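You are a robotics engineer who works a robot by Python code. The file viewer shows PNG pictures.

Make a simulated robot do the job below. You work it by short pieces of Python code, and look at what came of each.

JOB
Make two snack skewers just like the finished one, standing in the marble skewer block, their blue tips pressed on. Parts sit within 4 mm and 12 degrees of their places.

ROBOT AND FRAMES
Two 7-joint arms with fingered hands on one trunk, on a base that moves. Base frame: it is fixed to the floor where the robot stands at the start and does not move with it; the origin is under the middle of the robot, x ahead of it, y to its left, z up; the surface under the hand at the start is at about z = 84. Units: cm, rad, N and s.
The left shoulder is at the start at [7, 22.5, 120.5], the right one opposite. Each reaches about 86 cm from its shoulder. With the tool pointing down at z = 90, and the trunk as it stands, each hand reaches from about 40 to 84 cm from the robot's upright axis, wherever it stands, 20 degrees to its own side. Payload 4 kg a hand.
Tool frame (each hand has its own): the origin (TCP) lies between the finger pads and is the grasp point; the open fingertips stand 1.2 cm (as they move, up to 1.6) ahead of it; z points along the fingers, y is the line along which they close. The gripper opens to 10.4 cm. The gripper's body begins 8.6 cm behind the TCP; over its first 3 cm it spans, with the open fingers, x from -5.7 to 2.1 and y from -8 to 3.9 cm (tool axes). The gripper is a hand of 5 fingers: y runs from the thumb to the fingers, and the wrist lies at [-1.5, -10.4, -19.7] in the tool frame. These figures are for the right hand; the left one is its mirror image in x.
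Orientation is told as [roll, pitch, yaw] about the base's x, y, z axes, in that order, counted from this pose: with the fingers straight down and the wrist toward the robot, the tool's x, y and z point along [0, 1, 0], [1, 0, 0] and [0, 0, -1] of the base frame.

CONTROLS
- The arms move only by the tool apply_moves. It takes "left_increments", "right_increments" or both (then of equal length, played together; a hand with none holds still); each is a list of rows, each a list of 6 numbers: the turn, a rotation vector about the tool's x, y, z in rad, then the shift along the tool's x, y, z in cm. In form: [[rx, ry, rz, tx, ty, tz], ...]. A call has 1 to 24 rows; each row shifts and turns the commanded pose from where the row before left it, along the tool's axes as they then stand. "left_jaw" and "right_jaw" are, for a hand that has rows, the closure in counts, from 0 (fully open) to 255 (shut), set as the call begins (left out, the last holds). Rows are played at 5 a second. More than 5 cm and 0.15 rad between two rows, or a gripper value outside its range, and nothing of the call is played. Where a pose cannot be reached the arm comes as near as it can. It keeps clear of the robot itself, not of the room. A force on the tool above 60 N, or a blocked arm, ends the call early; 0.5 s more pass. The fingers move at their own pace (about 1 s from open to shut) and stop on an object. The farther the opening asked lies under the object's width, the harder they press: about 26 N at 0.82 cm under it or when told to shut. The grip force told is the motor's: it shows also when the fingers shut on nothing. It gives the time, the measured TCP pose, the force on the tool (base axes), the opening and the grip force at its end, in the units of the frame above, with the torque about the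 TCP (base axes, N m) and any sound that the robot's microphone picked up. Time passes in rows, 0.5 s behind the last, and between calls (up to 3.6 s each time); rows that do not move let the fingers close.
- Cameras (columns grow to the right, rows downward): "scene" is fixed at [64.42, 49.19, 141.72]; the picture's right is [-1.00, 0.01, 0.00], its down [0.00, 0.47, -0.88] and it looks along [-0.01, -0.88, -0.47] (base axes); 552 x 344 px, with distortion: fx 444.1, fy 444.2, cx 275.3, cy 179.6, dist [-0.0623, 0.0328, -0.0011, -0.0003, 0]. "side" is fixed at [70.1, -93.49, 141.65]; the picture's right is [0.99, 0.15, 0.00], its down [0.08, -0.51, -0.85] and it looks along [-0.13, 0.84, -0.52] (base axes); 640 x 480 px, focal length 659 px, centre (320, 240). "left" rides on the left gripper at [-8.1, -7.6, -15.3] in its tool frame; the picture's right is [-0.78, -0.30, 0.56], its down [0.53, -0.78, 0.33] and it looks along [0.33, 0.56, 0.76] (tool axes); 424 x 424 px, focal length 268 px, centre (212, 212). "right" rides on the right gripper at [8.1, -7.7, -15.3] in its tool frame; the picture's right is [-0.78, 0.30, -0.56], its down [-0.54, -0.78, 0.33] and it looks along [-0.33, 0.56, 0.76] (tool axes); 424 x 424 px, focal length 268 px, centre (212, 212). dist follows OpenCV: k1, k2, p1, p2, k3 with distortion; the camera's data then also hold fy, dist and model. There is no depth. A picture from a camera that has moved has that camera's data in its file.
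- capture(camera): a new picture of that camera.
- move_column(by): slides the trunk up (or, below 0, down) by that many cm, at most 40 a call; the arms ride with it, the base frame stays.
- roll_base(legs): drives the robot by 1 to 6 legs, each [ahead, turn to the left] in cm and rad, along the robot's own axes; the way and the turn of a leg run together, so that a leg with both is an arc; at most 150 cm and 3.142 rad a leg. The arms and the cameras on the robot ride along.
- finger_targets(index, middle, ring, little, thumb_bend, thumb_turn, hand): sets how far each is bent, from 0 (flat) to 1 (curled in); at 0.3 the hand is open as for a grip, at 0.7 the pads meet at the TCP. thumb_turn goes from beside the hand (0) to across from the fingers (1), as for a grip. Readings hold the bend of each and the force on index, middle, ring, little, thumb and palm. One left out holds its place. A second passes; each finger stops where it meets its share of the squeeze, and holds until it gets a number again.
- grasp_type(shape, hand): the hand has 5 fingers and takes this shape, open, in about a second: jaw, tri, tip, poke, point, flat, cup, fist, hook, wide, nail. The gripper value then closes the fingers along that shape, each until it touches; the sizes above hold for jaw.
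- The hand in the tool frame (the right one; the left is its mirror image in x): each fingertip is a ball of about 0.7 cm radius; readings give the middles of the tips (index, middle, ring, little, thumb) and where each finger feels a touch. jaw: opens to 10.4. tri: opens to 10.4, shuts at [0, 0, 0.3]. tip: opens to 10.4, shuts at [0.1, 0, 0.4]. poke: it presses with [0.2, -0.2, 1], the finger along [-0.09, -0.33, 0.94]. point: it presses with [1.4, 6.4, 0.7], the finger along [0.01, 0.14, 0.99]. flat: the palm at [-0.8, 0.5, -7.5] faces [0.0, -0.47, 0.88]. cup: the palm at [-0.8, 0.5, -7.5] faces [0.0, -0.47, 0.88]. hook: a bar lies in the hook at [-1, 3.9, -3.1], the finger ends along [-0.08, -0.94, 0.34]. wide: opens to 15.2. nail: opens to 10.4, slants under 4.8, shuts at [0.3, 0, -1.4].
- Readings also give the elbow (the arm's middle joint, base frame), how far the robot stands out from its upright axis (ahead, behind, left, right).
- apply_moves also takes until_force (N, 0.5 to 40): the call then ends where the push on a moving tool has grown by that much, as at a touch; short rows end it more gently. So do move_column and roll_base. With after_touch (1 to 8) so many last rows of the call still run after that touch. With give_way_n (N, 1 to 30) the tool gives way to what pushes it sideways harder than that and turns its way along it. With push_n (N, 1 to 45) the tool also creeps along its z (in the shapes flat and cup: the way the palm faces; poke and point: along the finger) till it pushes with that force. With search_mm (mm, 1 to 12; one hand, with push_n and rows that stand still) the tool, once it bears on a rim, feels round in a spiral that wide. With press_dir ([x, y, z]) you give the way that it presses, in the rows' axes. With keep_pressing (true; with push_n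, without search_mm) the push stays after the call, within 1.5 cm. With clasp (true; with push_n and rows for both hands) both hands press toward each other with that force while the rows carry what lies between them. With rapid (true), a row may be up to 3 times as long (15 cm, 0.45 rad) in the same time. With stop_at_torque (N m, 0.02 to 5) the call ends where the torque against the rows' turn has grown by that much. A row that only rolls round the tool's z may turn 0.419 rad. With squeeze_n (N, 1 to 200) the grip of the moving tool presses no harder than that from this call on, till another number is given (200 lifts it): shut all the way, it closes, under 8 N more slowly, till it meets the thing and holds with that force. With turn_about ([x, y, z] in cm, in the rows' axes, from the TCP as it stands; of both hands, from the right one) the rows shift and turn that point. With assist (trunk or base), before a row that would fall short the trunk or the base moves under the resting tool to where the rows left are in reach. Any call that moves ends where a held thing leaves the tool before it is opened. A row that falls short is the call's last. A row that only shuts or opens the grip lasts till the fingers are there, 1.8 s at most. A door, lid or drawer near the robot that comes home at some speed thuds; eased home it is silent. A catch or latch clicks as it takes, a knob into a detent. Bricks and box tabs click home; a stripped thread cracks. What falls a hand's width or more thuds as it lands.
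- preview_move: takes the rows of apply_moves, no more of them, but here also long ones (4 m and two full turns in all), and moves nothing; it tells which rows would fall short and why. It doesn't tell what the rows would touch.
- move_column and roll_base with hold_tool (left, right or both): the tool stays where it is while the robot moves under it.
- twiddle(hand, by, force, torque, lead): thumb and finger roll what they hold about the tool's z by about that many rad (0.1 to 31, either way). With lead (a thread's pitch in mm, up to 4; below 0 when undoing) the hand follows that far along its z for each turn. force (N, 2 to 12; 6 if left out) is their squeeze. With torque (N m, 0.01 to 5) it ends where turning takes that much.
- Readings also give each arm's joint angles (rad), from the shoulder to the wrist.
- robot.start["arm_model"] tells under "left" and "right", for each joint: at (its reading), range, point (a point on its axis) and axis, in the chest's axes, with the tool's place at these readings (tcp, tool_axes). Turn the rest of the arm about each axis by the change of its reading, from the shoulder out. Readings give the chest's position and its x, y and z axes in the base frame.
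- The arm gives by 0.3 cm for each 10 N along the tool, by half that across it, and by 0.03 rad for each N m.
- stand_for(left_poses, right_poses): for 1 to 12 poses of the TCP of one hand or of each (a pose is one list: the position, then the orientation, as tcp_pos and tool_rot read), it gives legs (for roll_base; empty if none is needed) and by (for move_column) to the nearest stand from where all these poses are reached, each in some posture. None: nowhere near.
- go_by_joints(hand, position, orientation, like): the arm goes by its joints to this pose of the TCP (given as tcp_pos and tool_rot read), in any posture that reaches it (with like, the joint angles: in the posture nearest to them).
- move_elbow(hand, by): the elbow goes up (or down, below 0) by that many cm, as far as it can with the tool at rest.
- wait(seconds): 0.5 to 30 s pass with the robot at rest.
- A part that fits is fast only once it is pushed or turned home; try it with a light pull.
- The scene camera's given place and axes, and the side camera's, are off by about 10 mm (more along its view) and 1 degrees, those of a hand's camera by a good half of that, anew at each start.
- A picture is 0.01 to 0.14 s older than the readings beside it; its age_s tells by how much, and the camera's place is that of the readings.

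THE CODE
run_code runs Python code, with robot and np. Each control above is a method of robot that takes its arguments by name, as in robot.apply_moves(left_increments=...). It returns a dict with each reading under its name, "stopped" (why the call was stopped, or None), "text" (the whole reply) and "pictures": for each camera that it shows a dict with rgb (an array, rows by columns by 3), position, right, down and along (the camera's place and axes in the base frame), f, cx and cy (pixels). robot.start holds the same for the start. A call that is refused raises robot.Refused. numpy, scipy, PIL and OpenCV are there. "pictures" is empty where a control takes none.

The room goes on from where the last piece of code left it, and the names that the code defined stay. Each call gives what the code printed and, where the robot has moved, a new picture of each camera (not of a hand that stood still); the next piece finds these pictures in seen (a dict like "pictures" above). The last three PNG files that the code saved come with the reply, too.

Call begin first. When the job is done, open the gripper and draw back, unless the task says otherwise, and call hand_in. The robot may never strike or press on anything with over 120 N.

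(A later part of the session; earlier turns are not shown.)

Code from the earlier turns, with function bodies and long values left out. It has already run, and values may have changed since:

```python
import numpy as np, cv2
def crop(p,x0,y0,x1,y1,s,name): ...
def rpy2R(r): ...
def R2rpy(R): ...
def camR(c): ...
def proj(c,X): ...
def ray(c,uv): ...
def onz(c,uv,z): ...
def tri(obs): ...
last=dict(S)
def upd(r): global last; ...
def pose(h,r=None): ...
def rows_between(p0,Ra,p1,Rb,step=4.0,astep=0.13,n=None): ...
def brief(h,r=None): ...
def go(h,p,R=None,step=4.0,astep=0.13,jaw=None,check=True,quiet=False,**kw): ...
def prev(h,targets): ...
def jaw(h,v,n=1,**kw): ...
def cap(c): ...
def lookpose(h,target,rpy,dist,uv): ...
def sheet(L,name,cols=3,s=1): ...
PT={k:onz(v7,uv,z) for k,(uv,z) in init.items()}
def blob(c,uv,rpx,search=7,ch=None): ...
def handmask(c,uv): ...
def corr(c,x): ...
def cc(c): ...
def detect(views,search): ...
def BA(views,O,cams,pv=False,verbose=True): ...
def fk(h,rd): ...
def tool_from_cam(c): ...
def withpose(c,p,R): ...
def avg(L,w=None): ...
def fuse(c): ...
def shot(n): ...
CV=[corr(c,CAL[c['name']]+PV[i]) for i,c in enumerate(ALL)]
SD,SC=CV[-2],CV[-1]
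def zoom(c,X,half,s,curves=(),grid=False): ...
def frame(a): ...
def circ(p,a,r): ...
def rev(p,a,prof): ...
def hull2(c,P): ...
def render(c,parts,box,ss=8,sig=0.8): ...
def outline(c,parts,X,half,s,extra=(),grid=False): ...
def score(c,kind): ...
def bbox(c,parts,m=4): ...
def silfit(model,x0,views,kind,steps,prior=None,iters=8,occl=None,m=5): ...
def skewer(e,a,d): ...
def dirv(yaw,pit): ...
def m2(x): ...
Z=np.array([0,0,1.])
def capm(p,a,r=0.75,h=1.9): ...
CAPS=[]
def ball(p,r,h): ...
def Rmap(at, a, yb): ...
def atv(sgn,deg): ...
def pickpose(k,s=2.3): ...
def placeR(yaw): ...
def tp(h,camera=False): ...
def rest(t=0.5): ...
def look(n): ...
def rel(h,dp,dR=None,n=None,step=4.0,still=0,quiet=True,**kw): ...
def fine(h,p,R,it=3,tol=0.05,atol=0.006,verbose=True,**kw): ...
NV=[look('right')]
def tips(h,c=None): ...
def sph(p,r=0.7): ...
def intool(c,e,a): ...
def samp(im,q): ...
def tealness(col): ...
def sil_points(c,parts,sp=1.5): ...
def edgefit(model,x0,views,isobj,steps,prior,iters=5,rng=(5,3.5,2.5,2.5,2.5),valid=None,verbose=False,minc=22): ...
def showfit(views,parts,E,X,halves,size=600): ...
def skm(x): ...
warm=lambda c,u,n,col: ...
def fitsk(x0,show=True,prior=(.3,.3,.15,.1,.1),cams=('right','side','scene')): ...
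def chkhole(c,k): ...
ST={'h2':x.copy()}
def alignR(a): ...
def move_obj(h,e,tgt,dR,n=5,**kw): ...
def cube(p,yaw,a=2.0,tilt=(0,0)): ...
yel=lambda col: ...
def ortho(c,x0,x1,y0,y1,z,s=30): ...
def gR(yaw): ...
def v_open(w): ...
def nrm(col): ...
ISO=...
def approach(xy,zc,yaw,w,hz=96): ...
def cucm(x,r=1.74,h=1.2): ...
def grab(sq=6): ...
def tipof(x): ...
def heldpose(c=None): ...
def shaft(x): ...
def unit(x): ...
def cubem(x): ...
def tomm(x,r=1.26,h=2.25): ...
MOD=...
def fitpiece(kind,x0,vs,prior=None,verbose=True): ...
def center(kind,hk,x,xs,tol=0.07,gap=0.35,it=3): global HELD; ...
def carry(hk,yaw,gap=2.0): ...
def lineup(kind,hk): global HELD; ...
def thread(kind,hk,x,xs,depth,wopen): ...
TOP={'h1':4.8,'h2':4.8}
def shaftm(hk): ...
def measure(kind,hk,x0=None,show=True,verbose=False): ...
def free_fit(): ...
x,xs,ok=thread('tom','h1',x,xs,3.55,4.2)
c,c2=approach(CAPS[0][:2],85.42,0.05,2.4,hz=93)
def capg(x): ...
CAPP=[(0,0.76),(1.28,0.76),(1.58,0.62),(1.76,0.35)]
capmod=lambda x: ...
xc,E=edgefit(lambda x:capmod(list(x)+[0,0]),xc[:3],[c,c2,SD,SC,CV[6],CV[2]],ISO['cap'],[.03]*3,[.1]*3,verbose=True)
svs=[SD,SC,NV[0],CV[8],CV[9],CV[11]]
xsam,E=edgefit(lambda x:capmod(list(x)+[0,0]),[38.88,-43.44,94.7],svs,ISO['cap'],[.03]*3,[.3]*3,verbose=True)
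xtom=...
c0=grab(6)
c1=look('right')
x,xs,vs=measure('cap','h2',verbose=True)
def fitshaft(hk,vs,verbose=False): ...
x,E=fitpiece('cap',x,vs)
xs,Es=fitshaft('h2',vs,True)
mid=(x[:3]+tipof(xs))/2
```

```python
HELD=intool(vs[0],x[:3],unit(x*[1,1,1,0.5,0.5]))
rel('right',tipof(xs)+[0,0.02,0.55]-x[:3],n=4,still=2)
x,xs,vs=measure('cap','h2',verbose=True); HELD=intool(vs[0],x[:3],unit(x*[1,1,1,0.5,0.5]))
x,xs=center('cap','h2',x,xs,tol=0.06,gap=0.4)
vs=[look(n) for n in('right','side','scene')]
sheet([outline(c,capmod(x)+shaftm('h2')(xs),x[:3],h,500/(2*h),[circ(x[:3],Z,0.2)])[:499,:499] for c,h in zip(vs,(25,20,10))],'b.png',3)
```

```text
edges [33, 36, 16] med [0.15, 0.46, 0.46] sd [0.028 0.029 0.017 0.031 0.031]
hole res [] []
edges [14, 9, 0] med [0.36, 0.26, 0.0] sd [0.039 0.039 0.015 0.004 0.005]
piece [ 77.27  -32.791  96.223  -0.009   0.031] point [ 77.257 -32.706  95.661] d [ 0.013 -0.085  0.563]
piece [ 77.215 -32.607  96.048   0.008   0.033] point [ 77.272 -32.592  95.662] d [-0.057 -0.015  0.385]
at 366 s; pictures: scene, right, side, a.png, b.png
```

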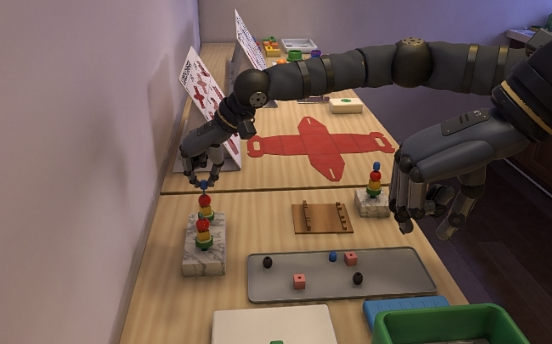

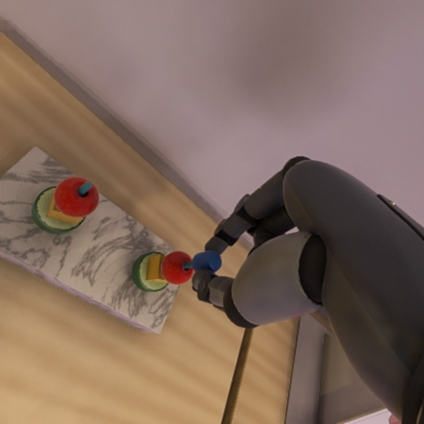

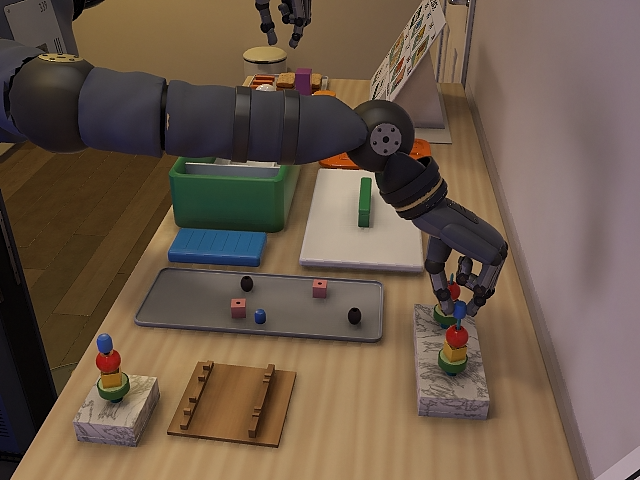

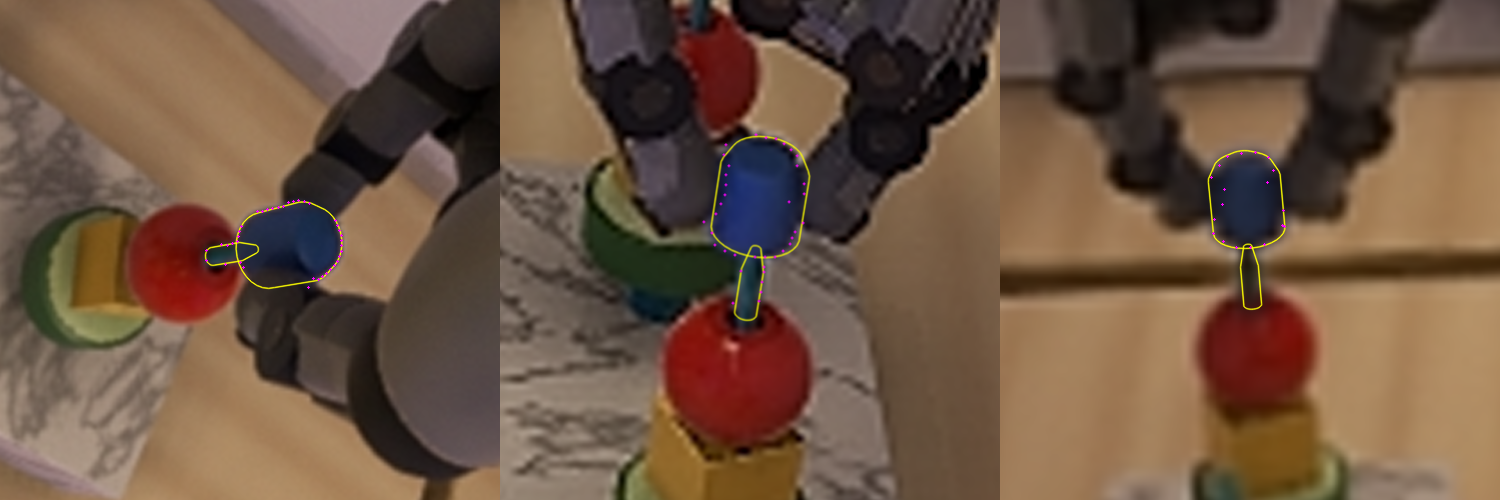

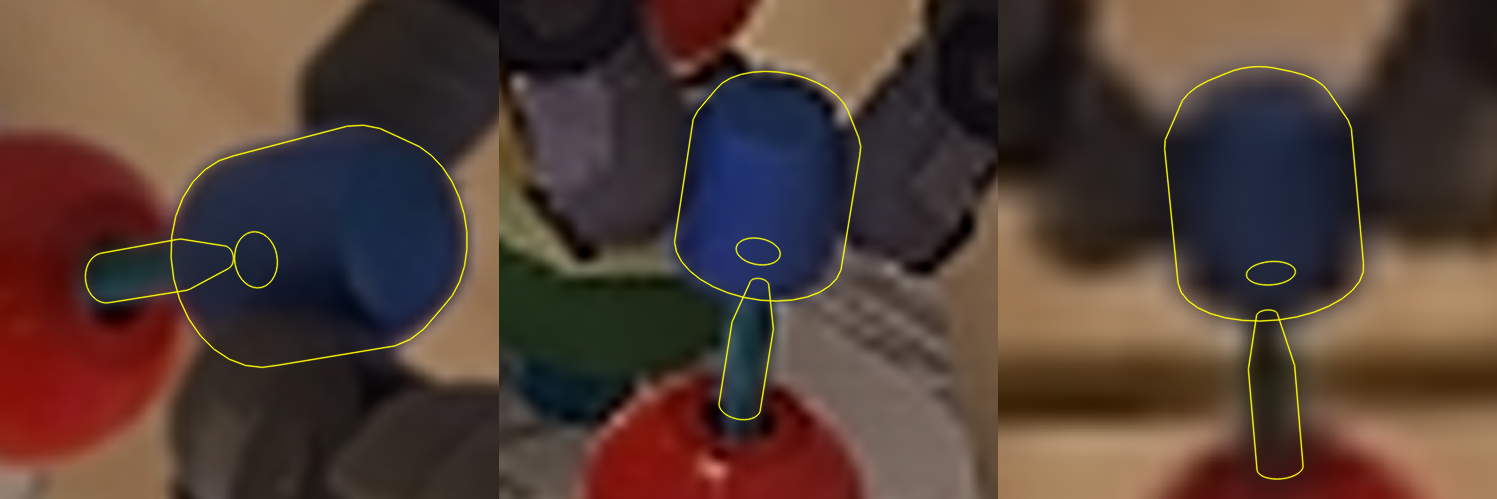

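```python
def sounds(r): 
    s=[l for l in r['text'].split('\n') if any(w in l.lower() for w in('sound','click','thud','heard','snap'))]
    if s: print(s)
r=rel('right',[0.04,0,-1.4],n=14,until_force=3,quiet=False); sounds(r)
r=rest(); print(last['right_mean force'],last['right_touch'])
x,xs,vs=measure('cap','h2',verbose=True)
```

```text
STOPPED: stopped in row 11 (right hand): the force on the tool changed by as much as was asked; the commanded pose now lies on the row's line, as far along as the tool got
right p [77.23, -32.66, 96.43] rot [-0.163, -0.002, 0.098] F [-0.2, 0.2, 1.4] open 1.17 gf 6.4 ff [6.4, 0.1, 0.1, 0.1, 6.3, 0.1]
[0.04, -0.39, 1.6] [[0.12, 0.69, 0.33], None, None, None, [0.11, -0.84, 0.23]]
edges [33, 32, 17] med [0.26, 0.66, 0.33] sd [0.03  0.029 0.018 0.032 0.031]
hole res [] []
edges [0, 1, 0] med [0.0, 0.08, 0.0] sd [0.039 0.04  0.015 0.008 0.02 ]
piece [ 77.225 -32.53   95.333  -0.003  -0.013] point [ 77.211 -32.553  95.663] d [ 0.014  0.022 -0.33 ]
at 369 s; pictures: scene, right, side, a.png
```

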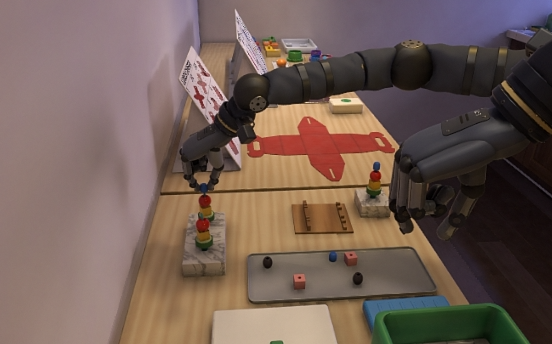

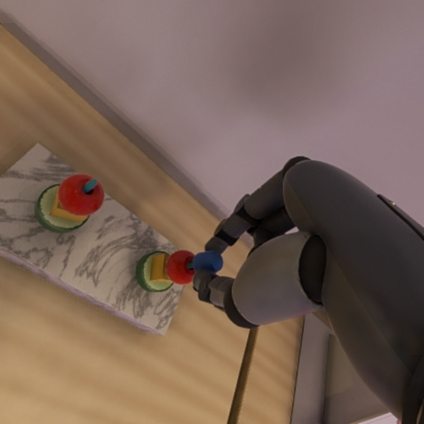

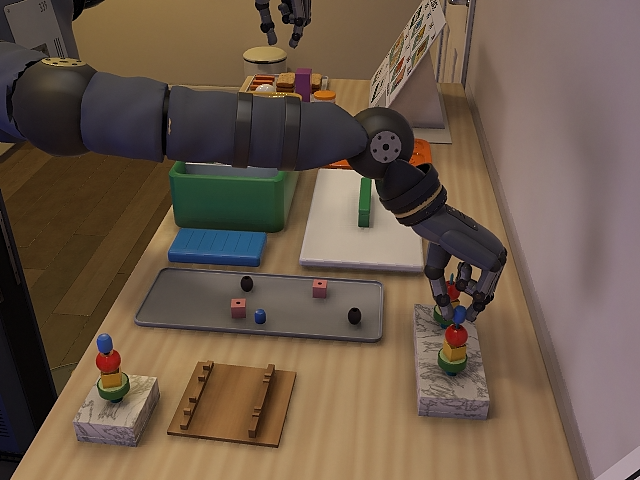

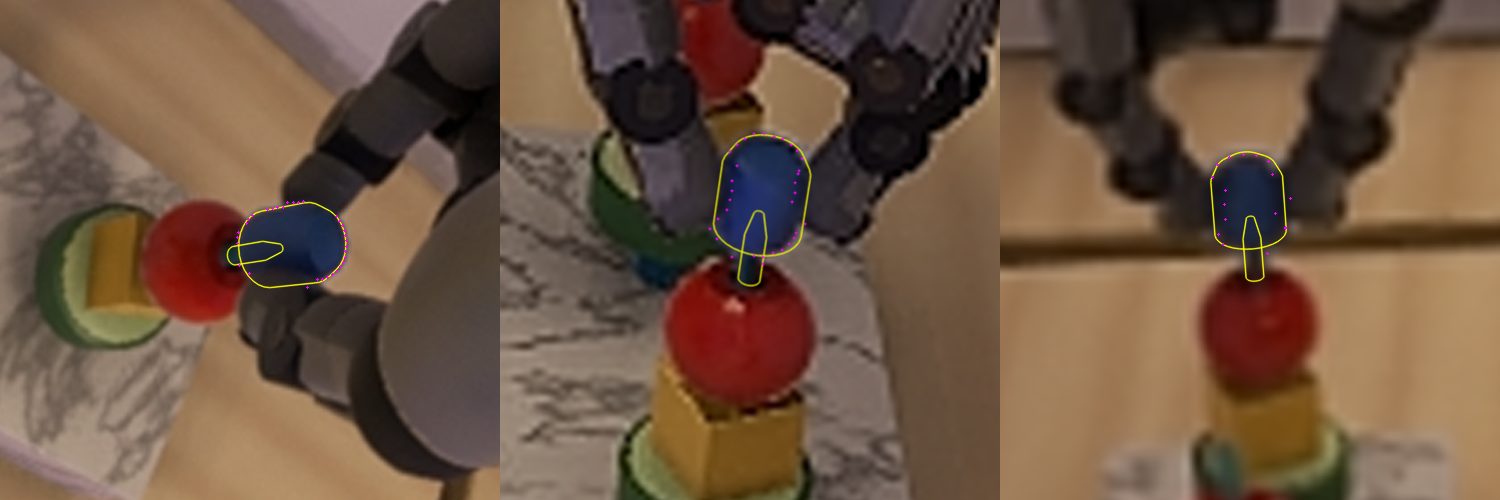

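```python
r=jaw('right',255,n=3,squeeze_n=12); brief('right')
z0=tp('right')[0][2]
r=rel('right',[0,0,-0.9],n=12,until_force=7,quiet=False); sounds(r)
r=rest(); print(last['right_mean force'],last['right_touch'],tp('right')[0][2]-z0)
x,xs,vs=measure('cap','h2',x0=np.r_[x[:2],x[2]+0.7*(tp('right')[0][2]-z0),0,0],verbose=True)
```

```text
right p [77.23, -32.67, 96.43] rot [-0.163, -0.002, 0.098] F [-0.2, 0.3, 1.0] open 0.92 gf 12.1 ff [12.2, 0.0, 0.0, 0.0, 11.9, 0.0]
right p [77.28, -32.61, 96.1] rot [-0.166, -0.006, 0.099] F [0.9, -1.3, 6.9] open 0.96 gf 12.2 ff [12.5, 0.0, 0.1, 0.0, 12.5, 0.0]
[0.06, -0.09, 6.74] [[-0.01, 0.73, 0.32], None, None, None, [0.13, -0.77, 0.2]] -0.3295266828611716
edges [38, 35, 13] med [0.32, 0.85, 0.27] sd [0.032 0.028 0.018 0.035 0.031]
hole res [] []
edges [1, 1, 0] med [0.01, 0.15, 0.0] sd [0.039 0.04  0.015 0.008 0.015]
piece [ 77.308 -32.53   95.087   0.01   -0.005] point [ 77.16  -32.551  95.663] d [ 0.147  0.021 -0.576]
at 373 s; pictures: scene, right, side, a.png
```

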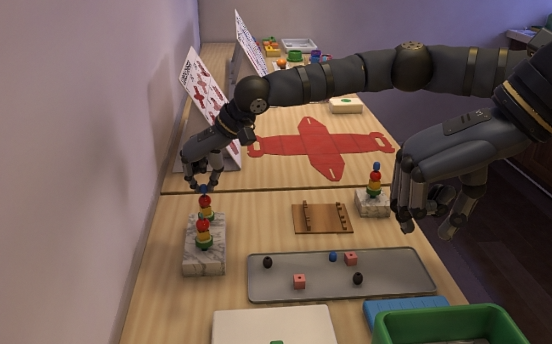

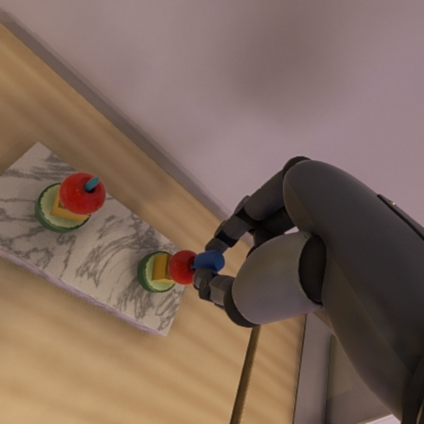

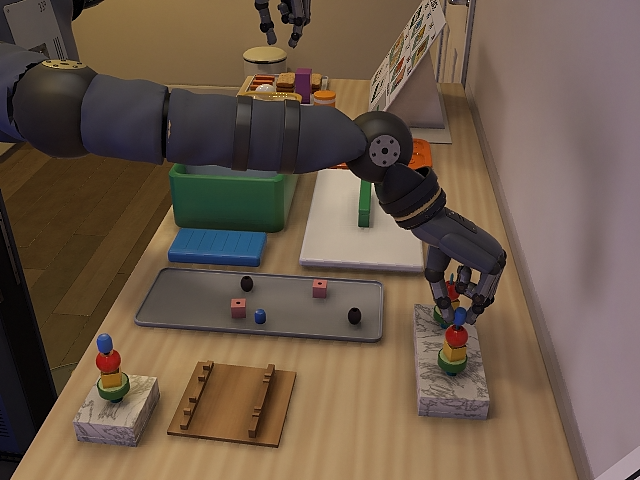

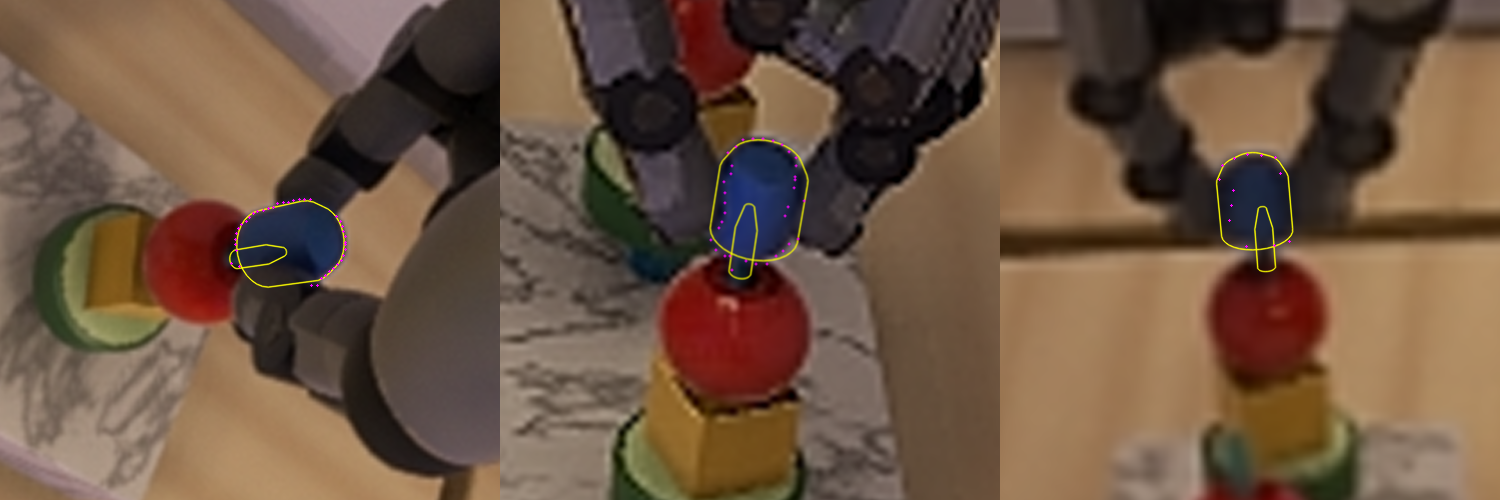

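```python
z0=tp('right')[0][2]
r=rel('right',[0,0,-0.7],n=10,until_force=7,quiet=False); sounds(r)
r=rest(); sounds(r); print(last['right_mean force'],last['right_touch'],tp('right')[0][2]-z0)
x,xs,vs=measure('cap','h2',x0=np.r_[x[:2],x[2]+0.7*(tp('right')[0][2]-z0),0,0],verbose=True)
```

```text
right p [77.33, -32.57, 95.5] rot [-0.164, -0.006, 0.097] F [0.3, -0.4, 9.7] open 0.95 gf 12.2 ff [12.0, 0.0, 0.0, 0.0, 12.1, 0.0]
['heard: snap']
[0.7, -0.32, 8.9] [[-0.02, 0.62, 0.43], None, None, None, [0.02, -0.84, 0.27]] -0.6347928163079359
edges [35, 31, 19] med [0.31, 0.36, 0.31] sd [0.034 0.032 0.016 0.036 0.035]
hole res [] []
edges [0, 0, 0] med [0.0, 0.0, 0.0] sd [0.04  0.04  0.015 0.02  0.02 ]
piece [ 77.272 -32.482  94.655  -0.008  -0.026] point [ 77.288 -32.561  95.663] d [-0.016  0.079 -1.008]
at 376 s; pictures: scene, right, side, a.png
```

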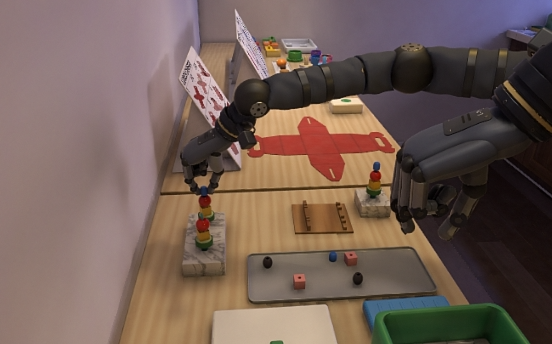

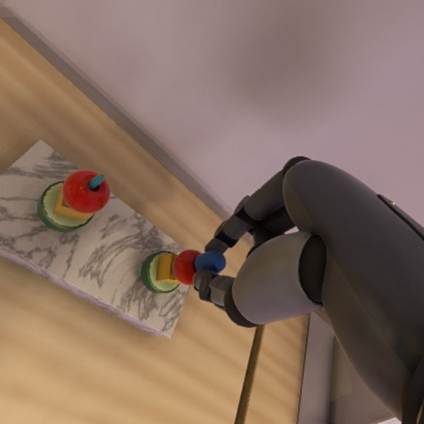

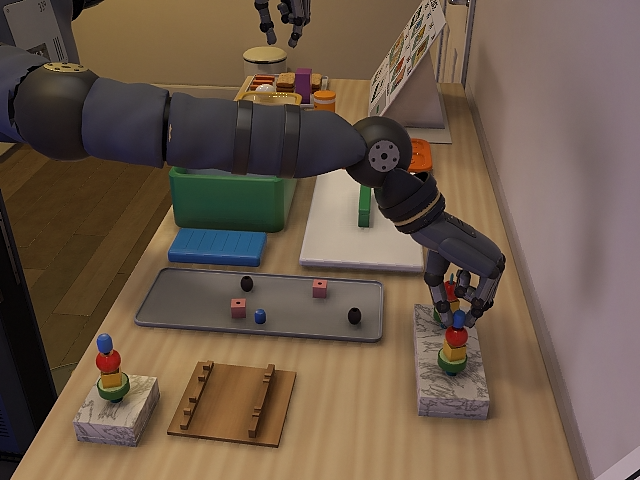

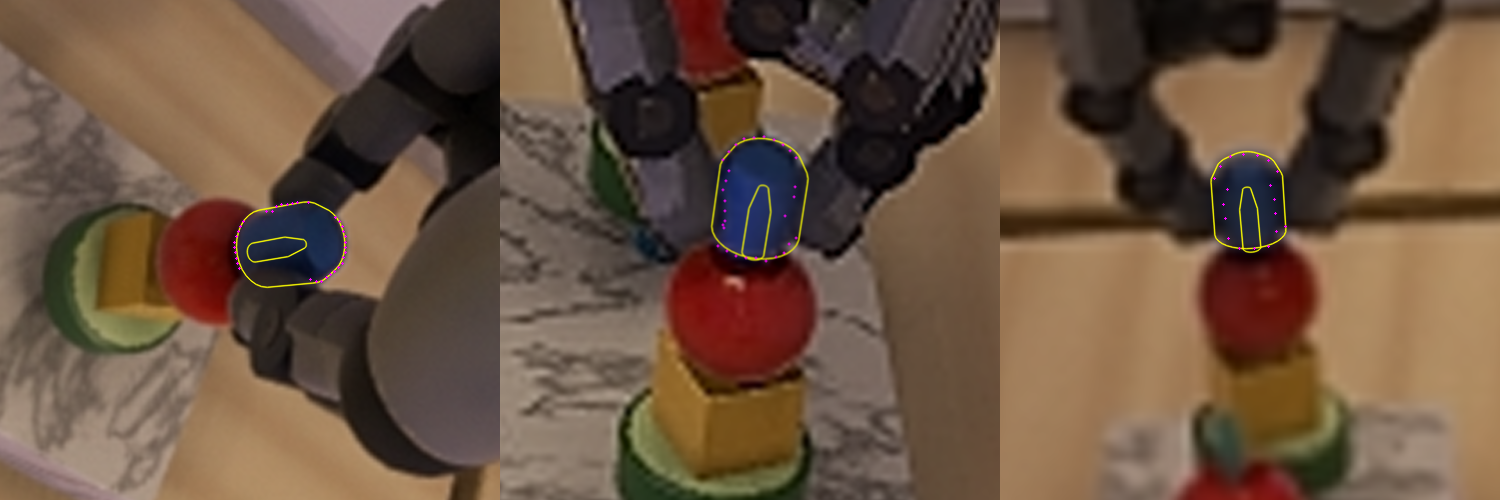

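```python
def unload():
    for i in range(6):
        f=last['right_mean force'][2]
        if f<1.0: break
        rel('right',[0,0,min(0.3,0.035*f+0.05)],still=3); print('F',last['right_mean force'])
def pulltest(hk):
    a=look('side'); z0=tp('right')[0][2]
    rel('right',[0,0,0.5],n=3,still=3); b=look('side'); print('pull F',last['right_mean force'],tp('right')[0][2]-z0)
    r=rel('right',[0,0,-0.55],n=6,until_force=2.5); rest(); print('back F',last['right_mean force'],tp('right')[0][2]-z0); c=look('side')
    sheet([zoom(v,PT[hk]+[0,0,4.5],50,5,[circ(PT[hk]+[0,0,1.47],Z,1.74),circ(PT[hk]+[0,0,2.62],Z,1.74)]) for v in(a,b,c)],'b.png',3)
unload(); pulltest('h2')
r=jaw('right',v_open(3.4),n=4); brief('right'); sounds(r)
rel('right',[0,0,4.5],n=5,until_force=3,quiet=False)
vs=[look(n) for n in('right','side','scene')]
xx,E=edgefit(capmod,np.r_[ST['h2'][:2],94.7,0,0],vs,ISO['cap'],[.03]*3+[.01]*2,[.3]*3+[.05]*2,verbose=True); print(xx)
sheet(showfit(vs,capmod(xx),E,xx[:3]-2.5*Z,[70,50,32],500),'a.png',3)
```

```text
F [0.17, -0.29, 5.0]
F [0.75, 0.21, 3.41]
F [-0.21, 0.28, 0.93]
pull F [0.19, -0.31, -0.56] 0.37447546916151
back F [-0.39, -0.05, 1.47] -0.12250583359039524
right p [77.32, -32.8, 95.55] rot [-0.163, 0.001, 0.099] F [-0.2, 0.6, 0.5] open 3.36 gf 0.1 ff [0.0, 0.0, 0.1, 0.0, 0.0, 0.0]
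right p [77.31, -32.7, 99.99] rot [-0.163, 0.001, 0.099] F [-0.1, 0.4, 0.3] open 3.36 gf 0.1 ff [0.0, 0.1, 0.1, 0.1, 0.0, 0.1]
edges [45, 36, 20] med [0.27, 0.43, 0.27] sd [0.023 0.024 0.018 0.026 0.027]
[ 77.24  -32.553  94.713   0.063   0.016]
at 386 s; pictures: scene, right, side, b.png, a.png
```

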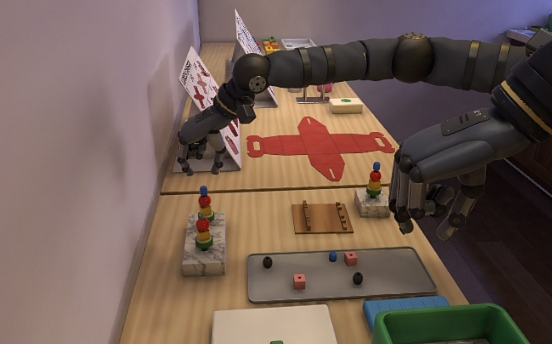

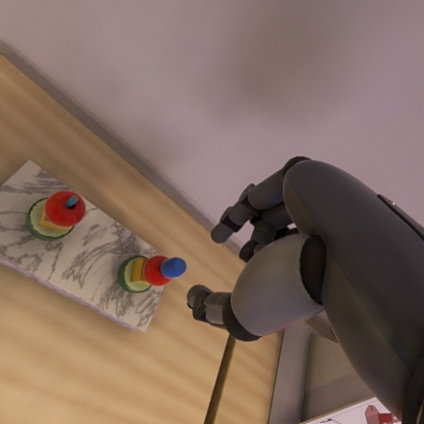

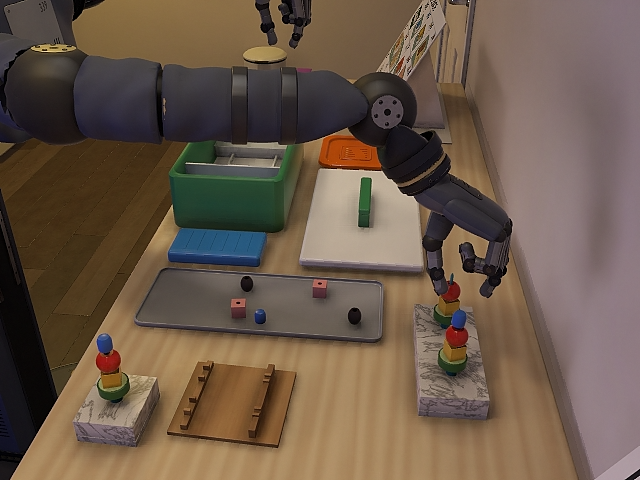

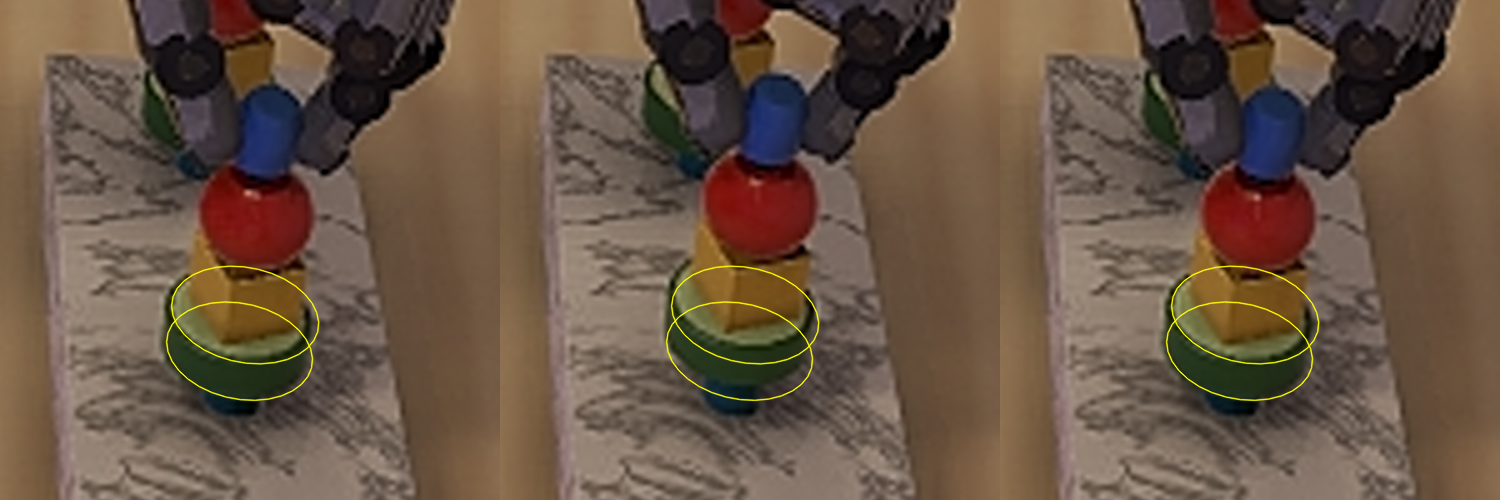

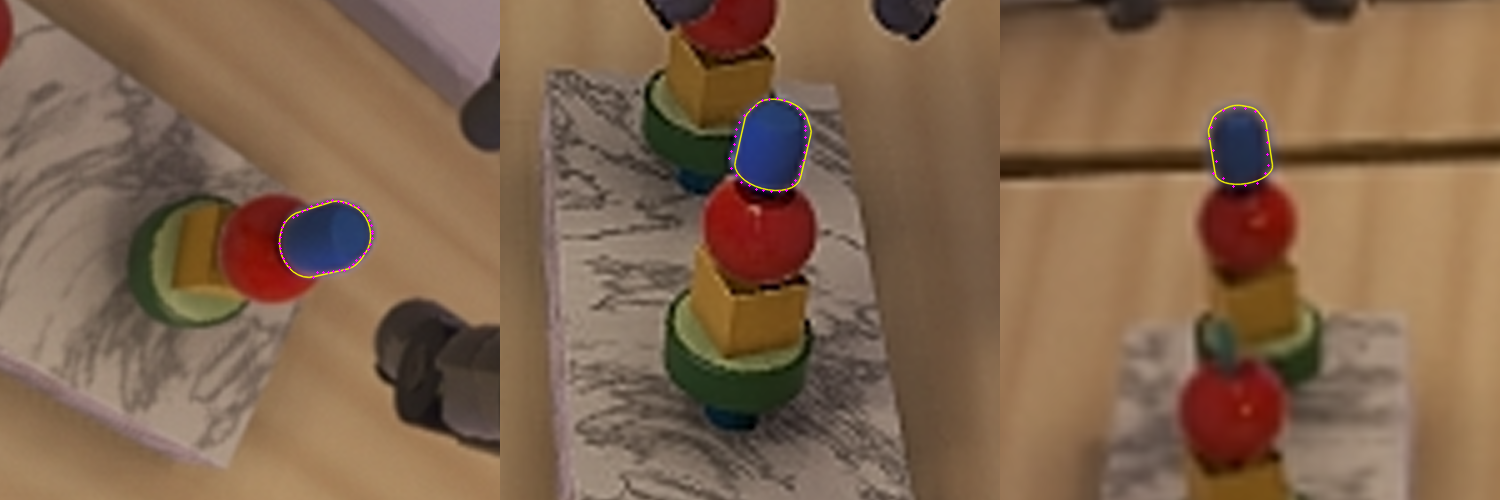

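```python
go('right',[66,-28,101],step=3,quiet=True)
c,c2=approach(CAPS[1][:2],85.40,0.75,2.4,hz=93)
xc,E=edgefit(lambda x:capmod(list(x)+[0,0]),[CAPS[1][0],CAPS[1][1],84.46],[c,c2,SD,SC,CV[6],CV[1]],ISO['cap'],[.03]*3,[.1]*3,verbose=True); print('tray cap',xc)
c0=grab(6); HELD=intool(c0,xc,Z)
rel('right',[0,0,2.8],n=7,still=1,quiet=False)
c1=look('right'); sheet([zoom(c2,[212,262],35,7),zoom(c0,[212,262],35,7),zoom(c1,[212,262],35,7)],'c.png',3)
assert last['right_finger forces'][0]>1.5 and last['right_opening']>0.6
carry('h1',0.1)
x,xs,vs=measure('cap','h1',verbose=True)
mid=(x[:3]+tipof(xs))/2
sheet([outline(c,capmod(x)+shaftm('h1')(xs),mid,h,500/(2*h),[circ(x[:3],Z,0.2)])[:499,:499] for c,h in zip(vs,(36,25,14))],'a.png',3)
```

```text
every row is in reach
fine err [ 0.01  -0.023  0.061] 0.0045 it 1
right p [51.07, -23.44, 85.79] rot [-0.167, -0.001, 0.751] F [-0.4, 0.7, 0.8] open 2.63 gf 0.0 ff [0.0, 0.1, 0.0, 0.0, 0.0, 0.0]
fine err [-0.115  0.005  0.045] 0.0037 it 2
tips [[ 52.752 -22.183  85.329]
 [ 49.859 -24.667  85.386]] mid [ 0.213 -0.016 -0.043]
edges [50, 46, 30, 20, 42, 30] med [0.27, 0.21, 0.16, 0.21, 0.33, 0.35] sd [0.01  0.006 0.015]
tray cap [ 51.131 -23.327  84.421]
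right p [51.18, -23.51, 85.75] rot [-0.169, 0.001, 0.746] F [-0.2, 0.6, 0.2] open 1.31 gf 6.1 ff [5.1, 0.0, 0.0, 0.0, 5.0, 0.0]
touch [[0.1, 0.68, 0.42], None, None, None, [0.21, -0.71, 0.29]] tips [[0.1, 1.39, 0.45], [0.15, -1.33, 0.25]]
right p [51.25, -23.43, 88.48] rot [-0.169, 0.001, 0.746] F [0.0, 0.5, 0.4] open 1.25 gf 5.8 ff [5.1, 0.0, 0.0, 0.0, 4.9, 0.1]
right p [76.72, -23.65, 99.0] rot [-0.172, -0.004, 0.1] F [-0.3, 0.0, 0.7] open 1.4 gf 5.9 ff [4.9, 0.0, 0.0, 0.1, 4.7, 0.0]
edges [41, 34, 16] med [0.13, 0.6, 0.33] sd [0.026 0.024 0.019 0.03  0.025]
hole res [] []
edges [17, 14, 4] med [0.27, 0.26, 0.6] sd [0.039 0.039 0.014 0.004 0.004]
piece [ 76.694 -23.346  97.756   0.001   0.065] point [ 76.6   -23.528  95.667] d [0.094 0.182 2.089]
at 405 s; pictures: scene, right, side, c.png, a.png
```

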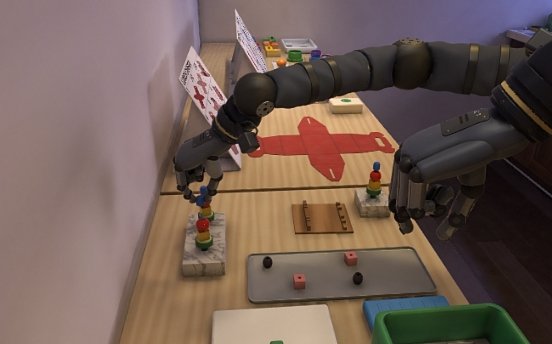

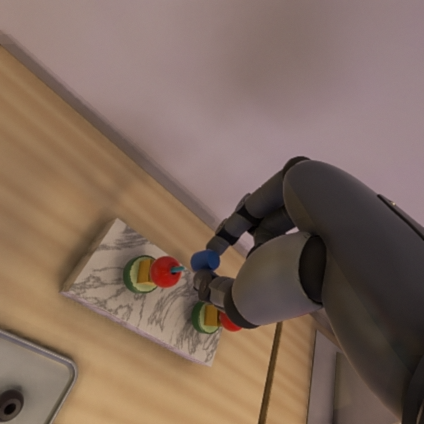

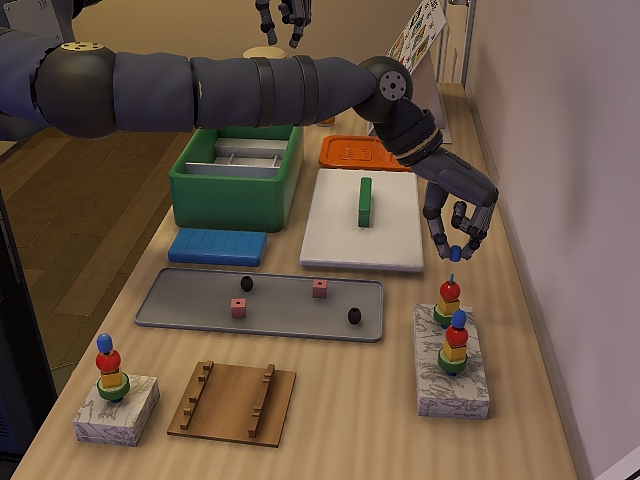

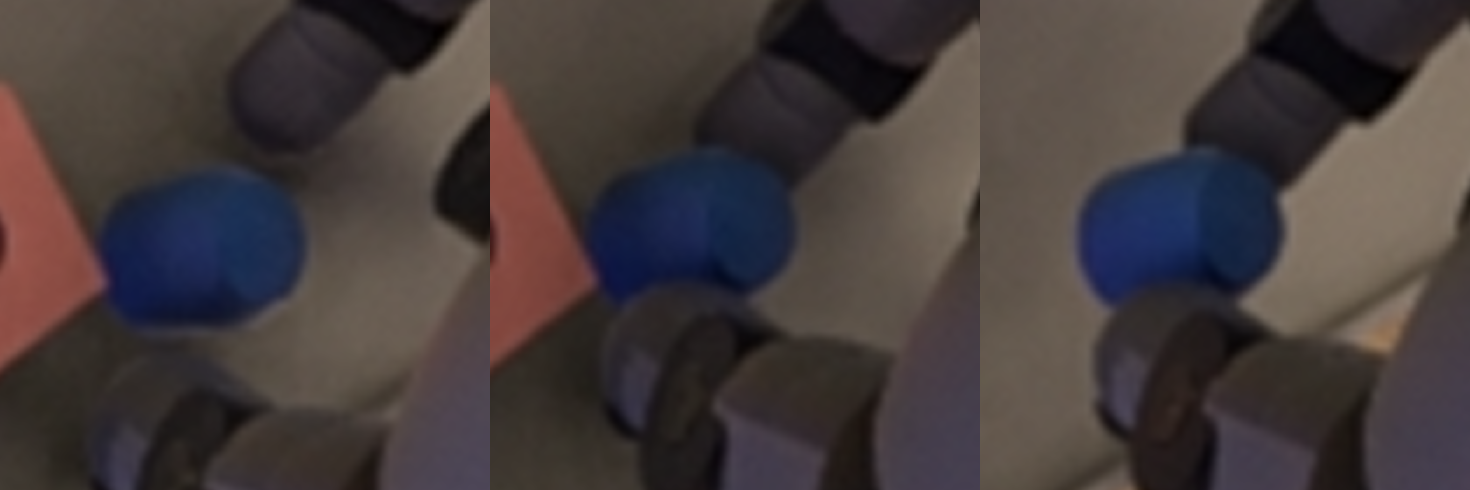

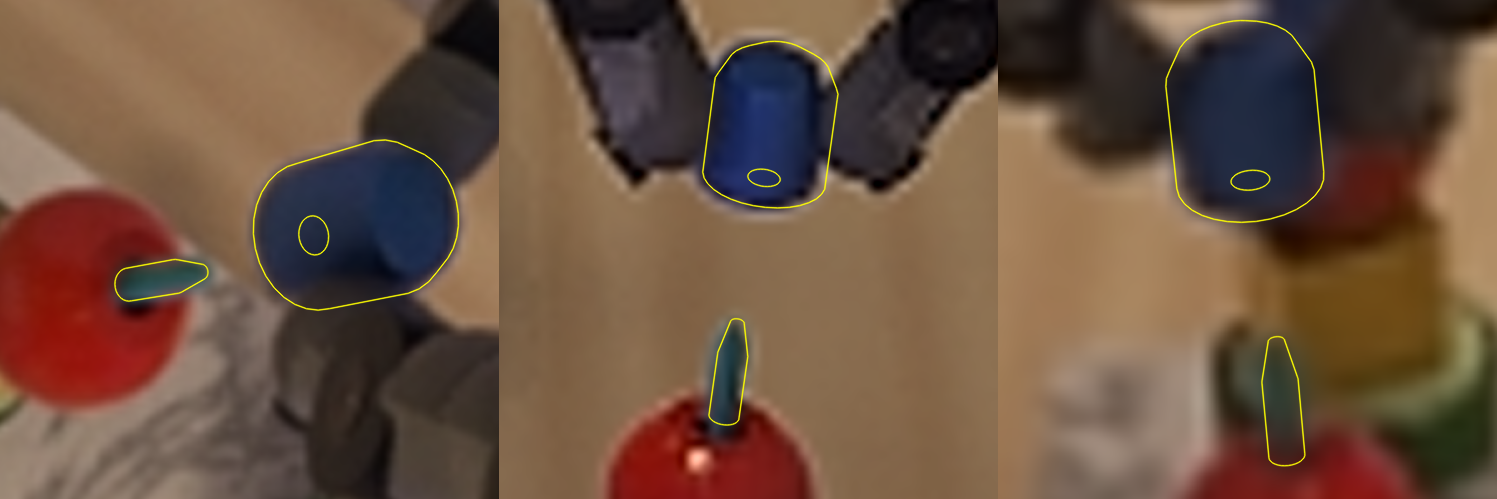

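```python
HELD=intool(vs[0],x[:3],unit(x*[1,1,1,0.5,0.5]))
move_obj('right',x[:3],tipof(xs)+[0,0,0.55],alignR([0,0.025,1]),quiet=False)
x,xs,vs=measure('cap','h1',verbose=True); HELD=intool(vs[0],x[:3],unit(x*[1,1,1,0.5,0.5]))
x,xs=center('cap','h1',x,xs,tol=0.06,gap=0.4)
vs=[look(n) for n in('right','side','scene')]
sheet([outline(c,capmod(x)+shaftm('h1')(xs),x[:3],h,500/(2*h),[circ(x[:3],Z,0.2)])[:499,:499] for c,h in zip(vs,(25,20,10))],'b.png',3)
```

```text
right p [76.56, -23.72, 97.38] rot [-0.145, -0.002, 0.099] F [-0.3, -0.6, 1.1] open 1.06 gf 6.3 ff [4.8, 0.0, 0.1, 0.1, 4.8, 0.0]
edges [36, 31, 22] med [0.12, 0.27, 0.24] sd [0.025 0.023 0.017 0.028 0.025]
hole res [] []
edges [8, 10, 3] med [0.57, 0.16, 0.44] sd [0.039 0.039 0.015 0.005 0.005]
piece [ 76.562 -23.544  96.124  -0.013   0.028] point [ 76.552 -23.62   95.664] d [0.01  0.076 0.46 ]
piece [ 76.577 -23.54   96.119  -0.029   0.034] point [ 76.557 -23.667  95.666] d [0.02  0.127 0.453]
piece [ 76.614 -23.789  96.145  -0.026   0.036] point [ 76.555 -23.645  95.665] d [ 0.059 -0.144  0.48 ]
piece [ 76.598 -23.532  96.094  -0.028   0.035] point [ 76.558 -23.581  95.665] d [0.04  0.049 0.429]
at 409 s; pictures: scene, right, side, a.png, b.png
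```

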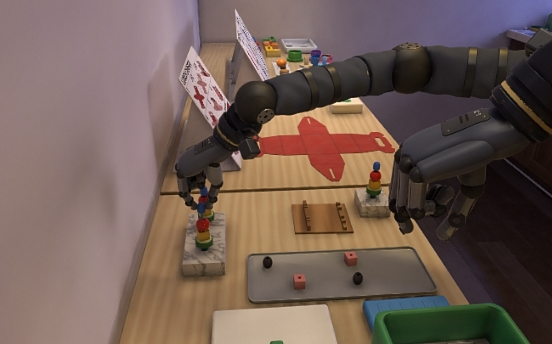

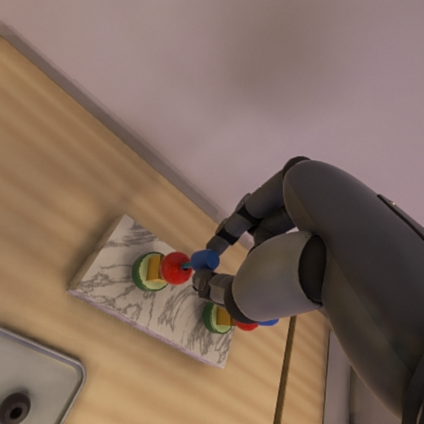

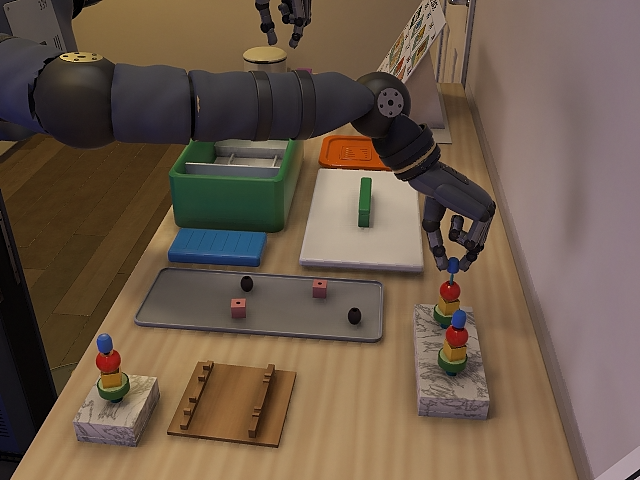

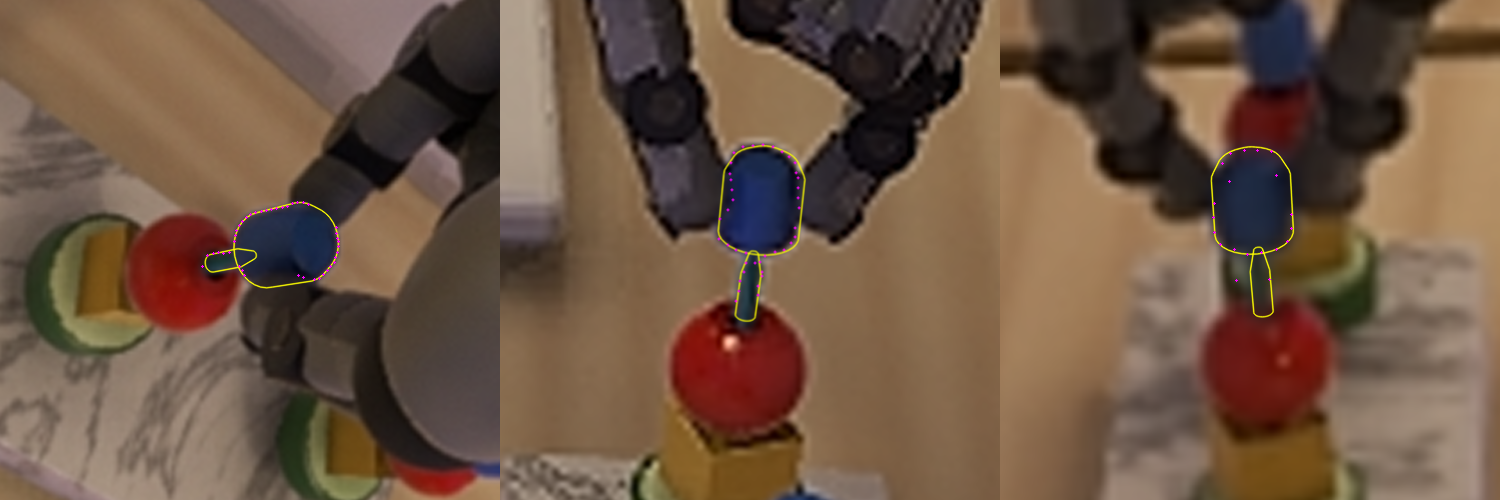

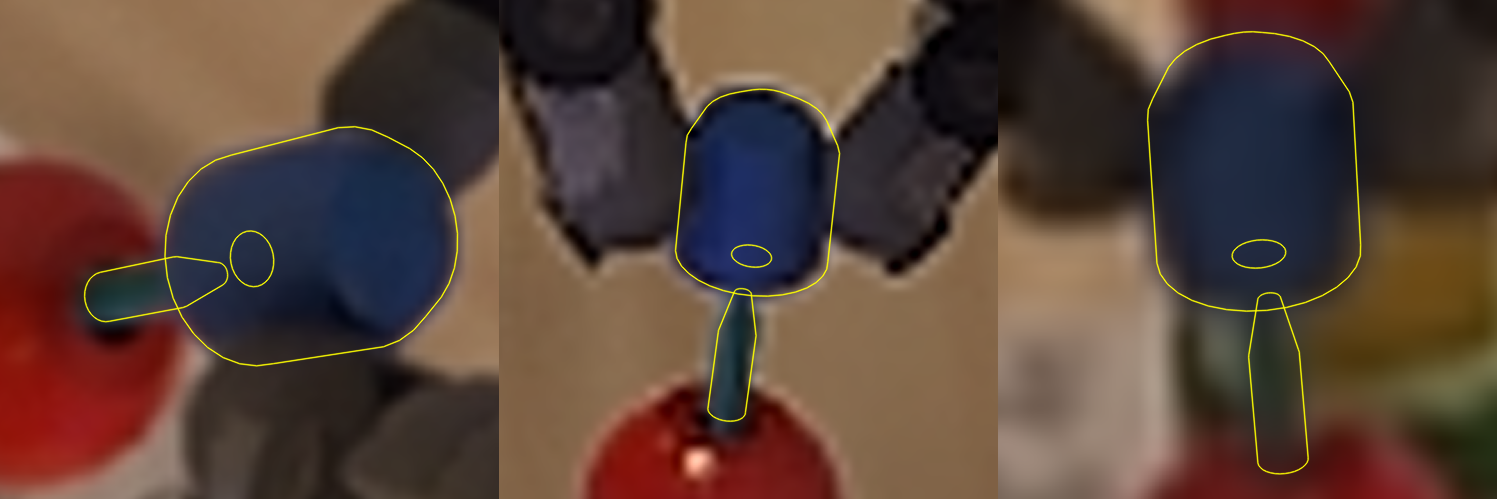

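```python
r=rel('right',[-0.04,-0.06,-1.3],n=13,until_force=3,quiet=False); sounds(r)
r=rest(); print(last['right_mean force'],last['right_touch'])
x,xs,vs=measure('cap','h1',verbose=True)
```

```text
STOPPED: stopped in row 13 (right hand): the force on the tool changed by as much as was asked; the commanded pose now lies on the row's line, as far along as the tool got
right p [76.47, -23.84, 96.48] rot [-0.145, -0.002, 0.099] F [-0.4, -0.9, -0.3] open 1.21 gf 5.9 ff [4.6, 0.0, 0.0, 0.0, 5.0, 0.1]
[-0.11, -0.01, 0.45] [[0.26, 0.81, 0.2], None, None, None, [0.15, -0.68, 0.28]]
edges [43, 32, 16] med [0.25, 0.35, 0.26] sd [0.029 0.028 0.018 0.03  0.033]
hole res [] []
edges [0, 3, 2] med [0.0, 0.06, 0.23] sd [0.039 0.04  0.015 0.006 0.018]
piece [ 76.502 -23.382  95.374  -0.025  -0.124] point [ 76.503 -23.535  95.666] d [-0.001  0.153 -0.292]
at 413 s; pictures: scene, right, side, a.png
```

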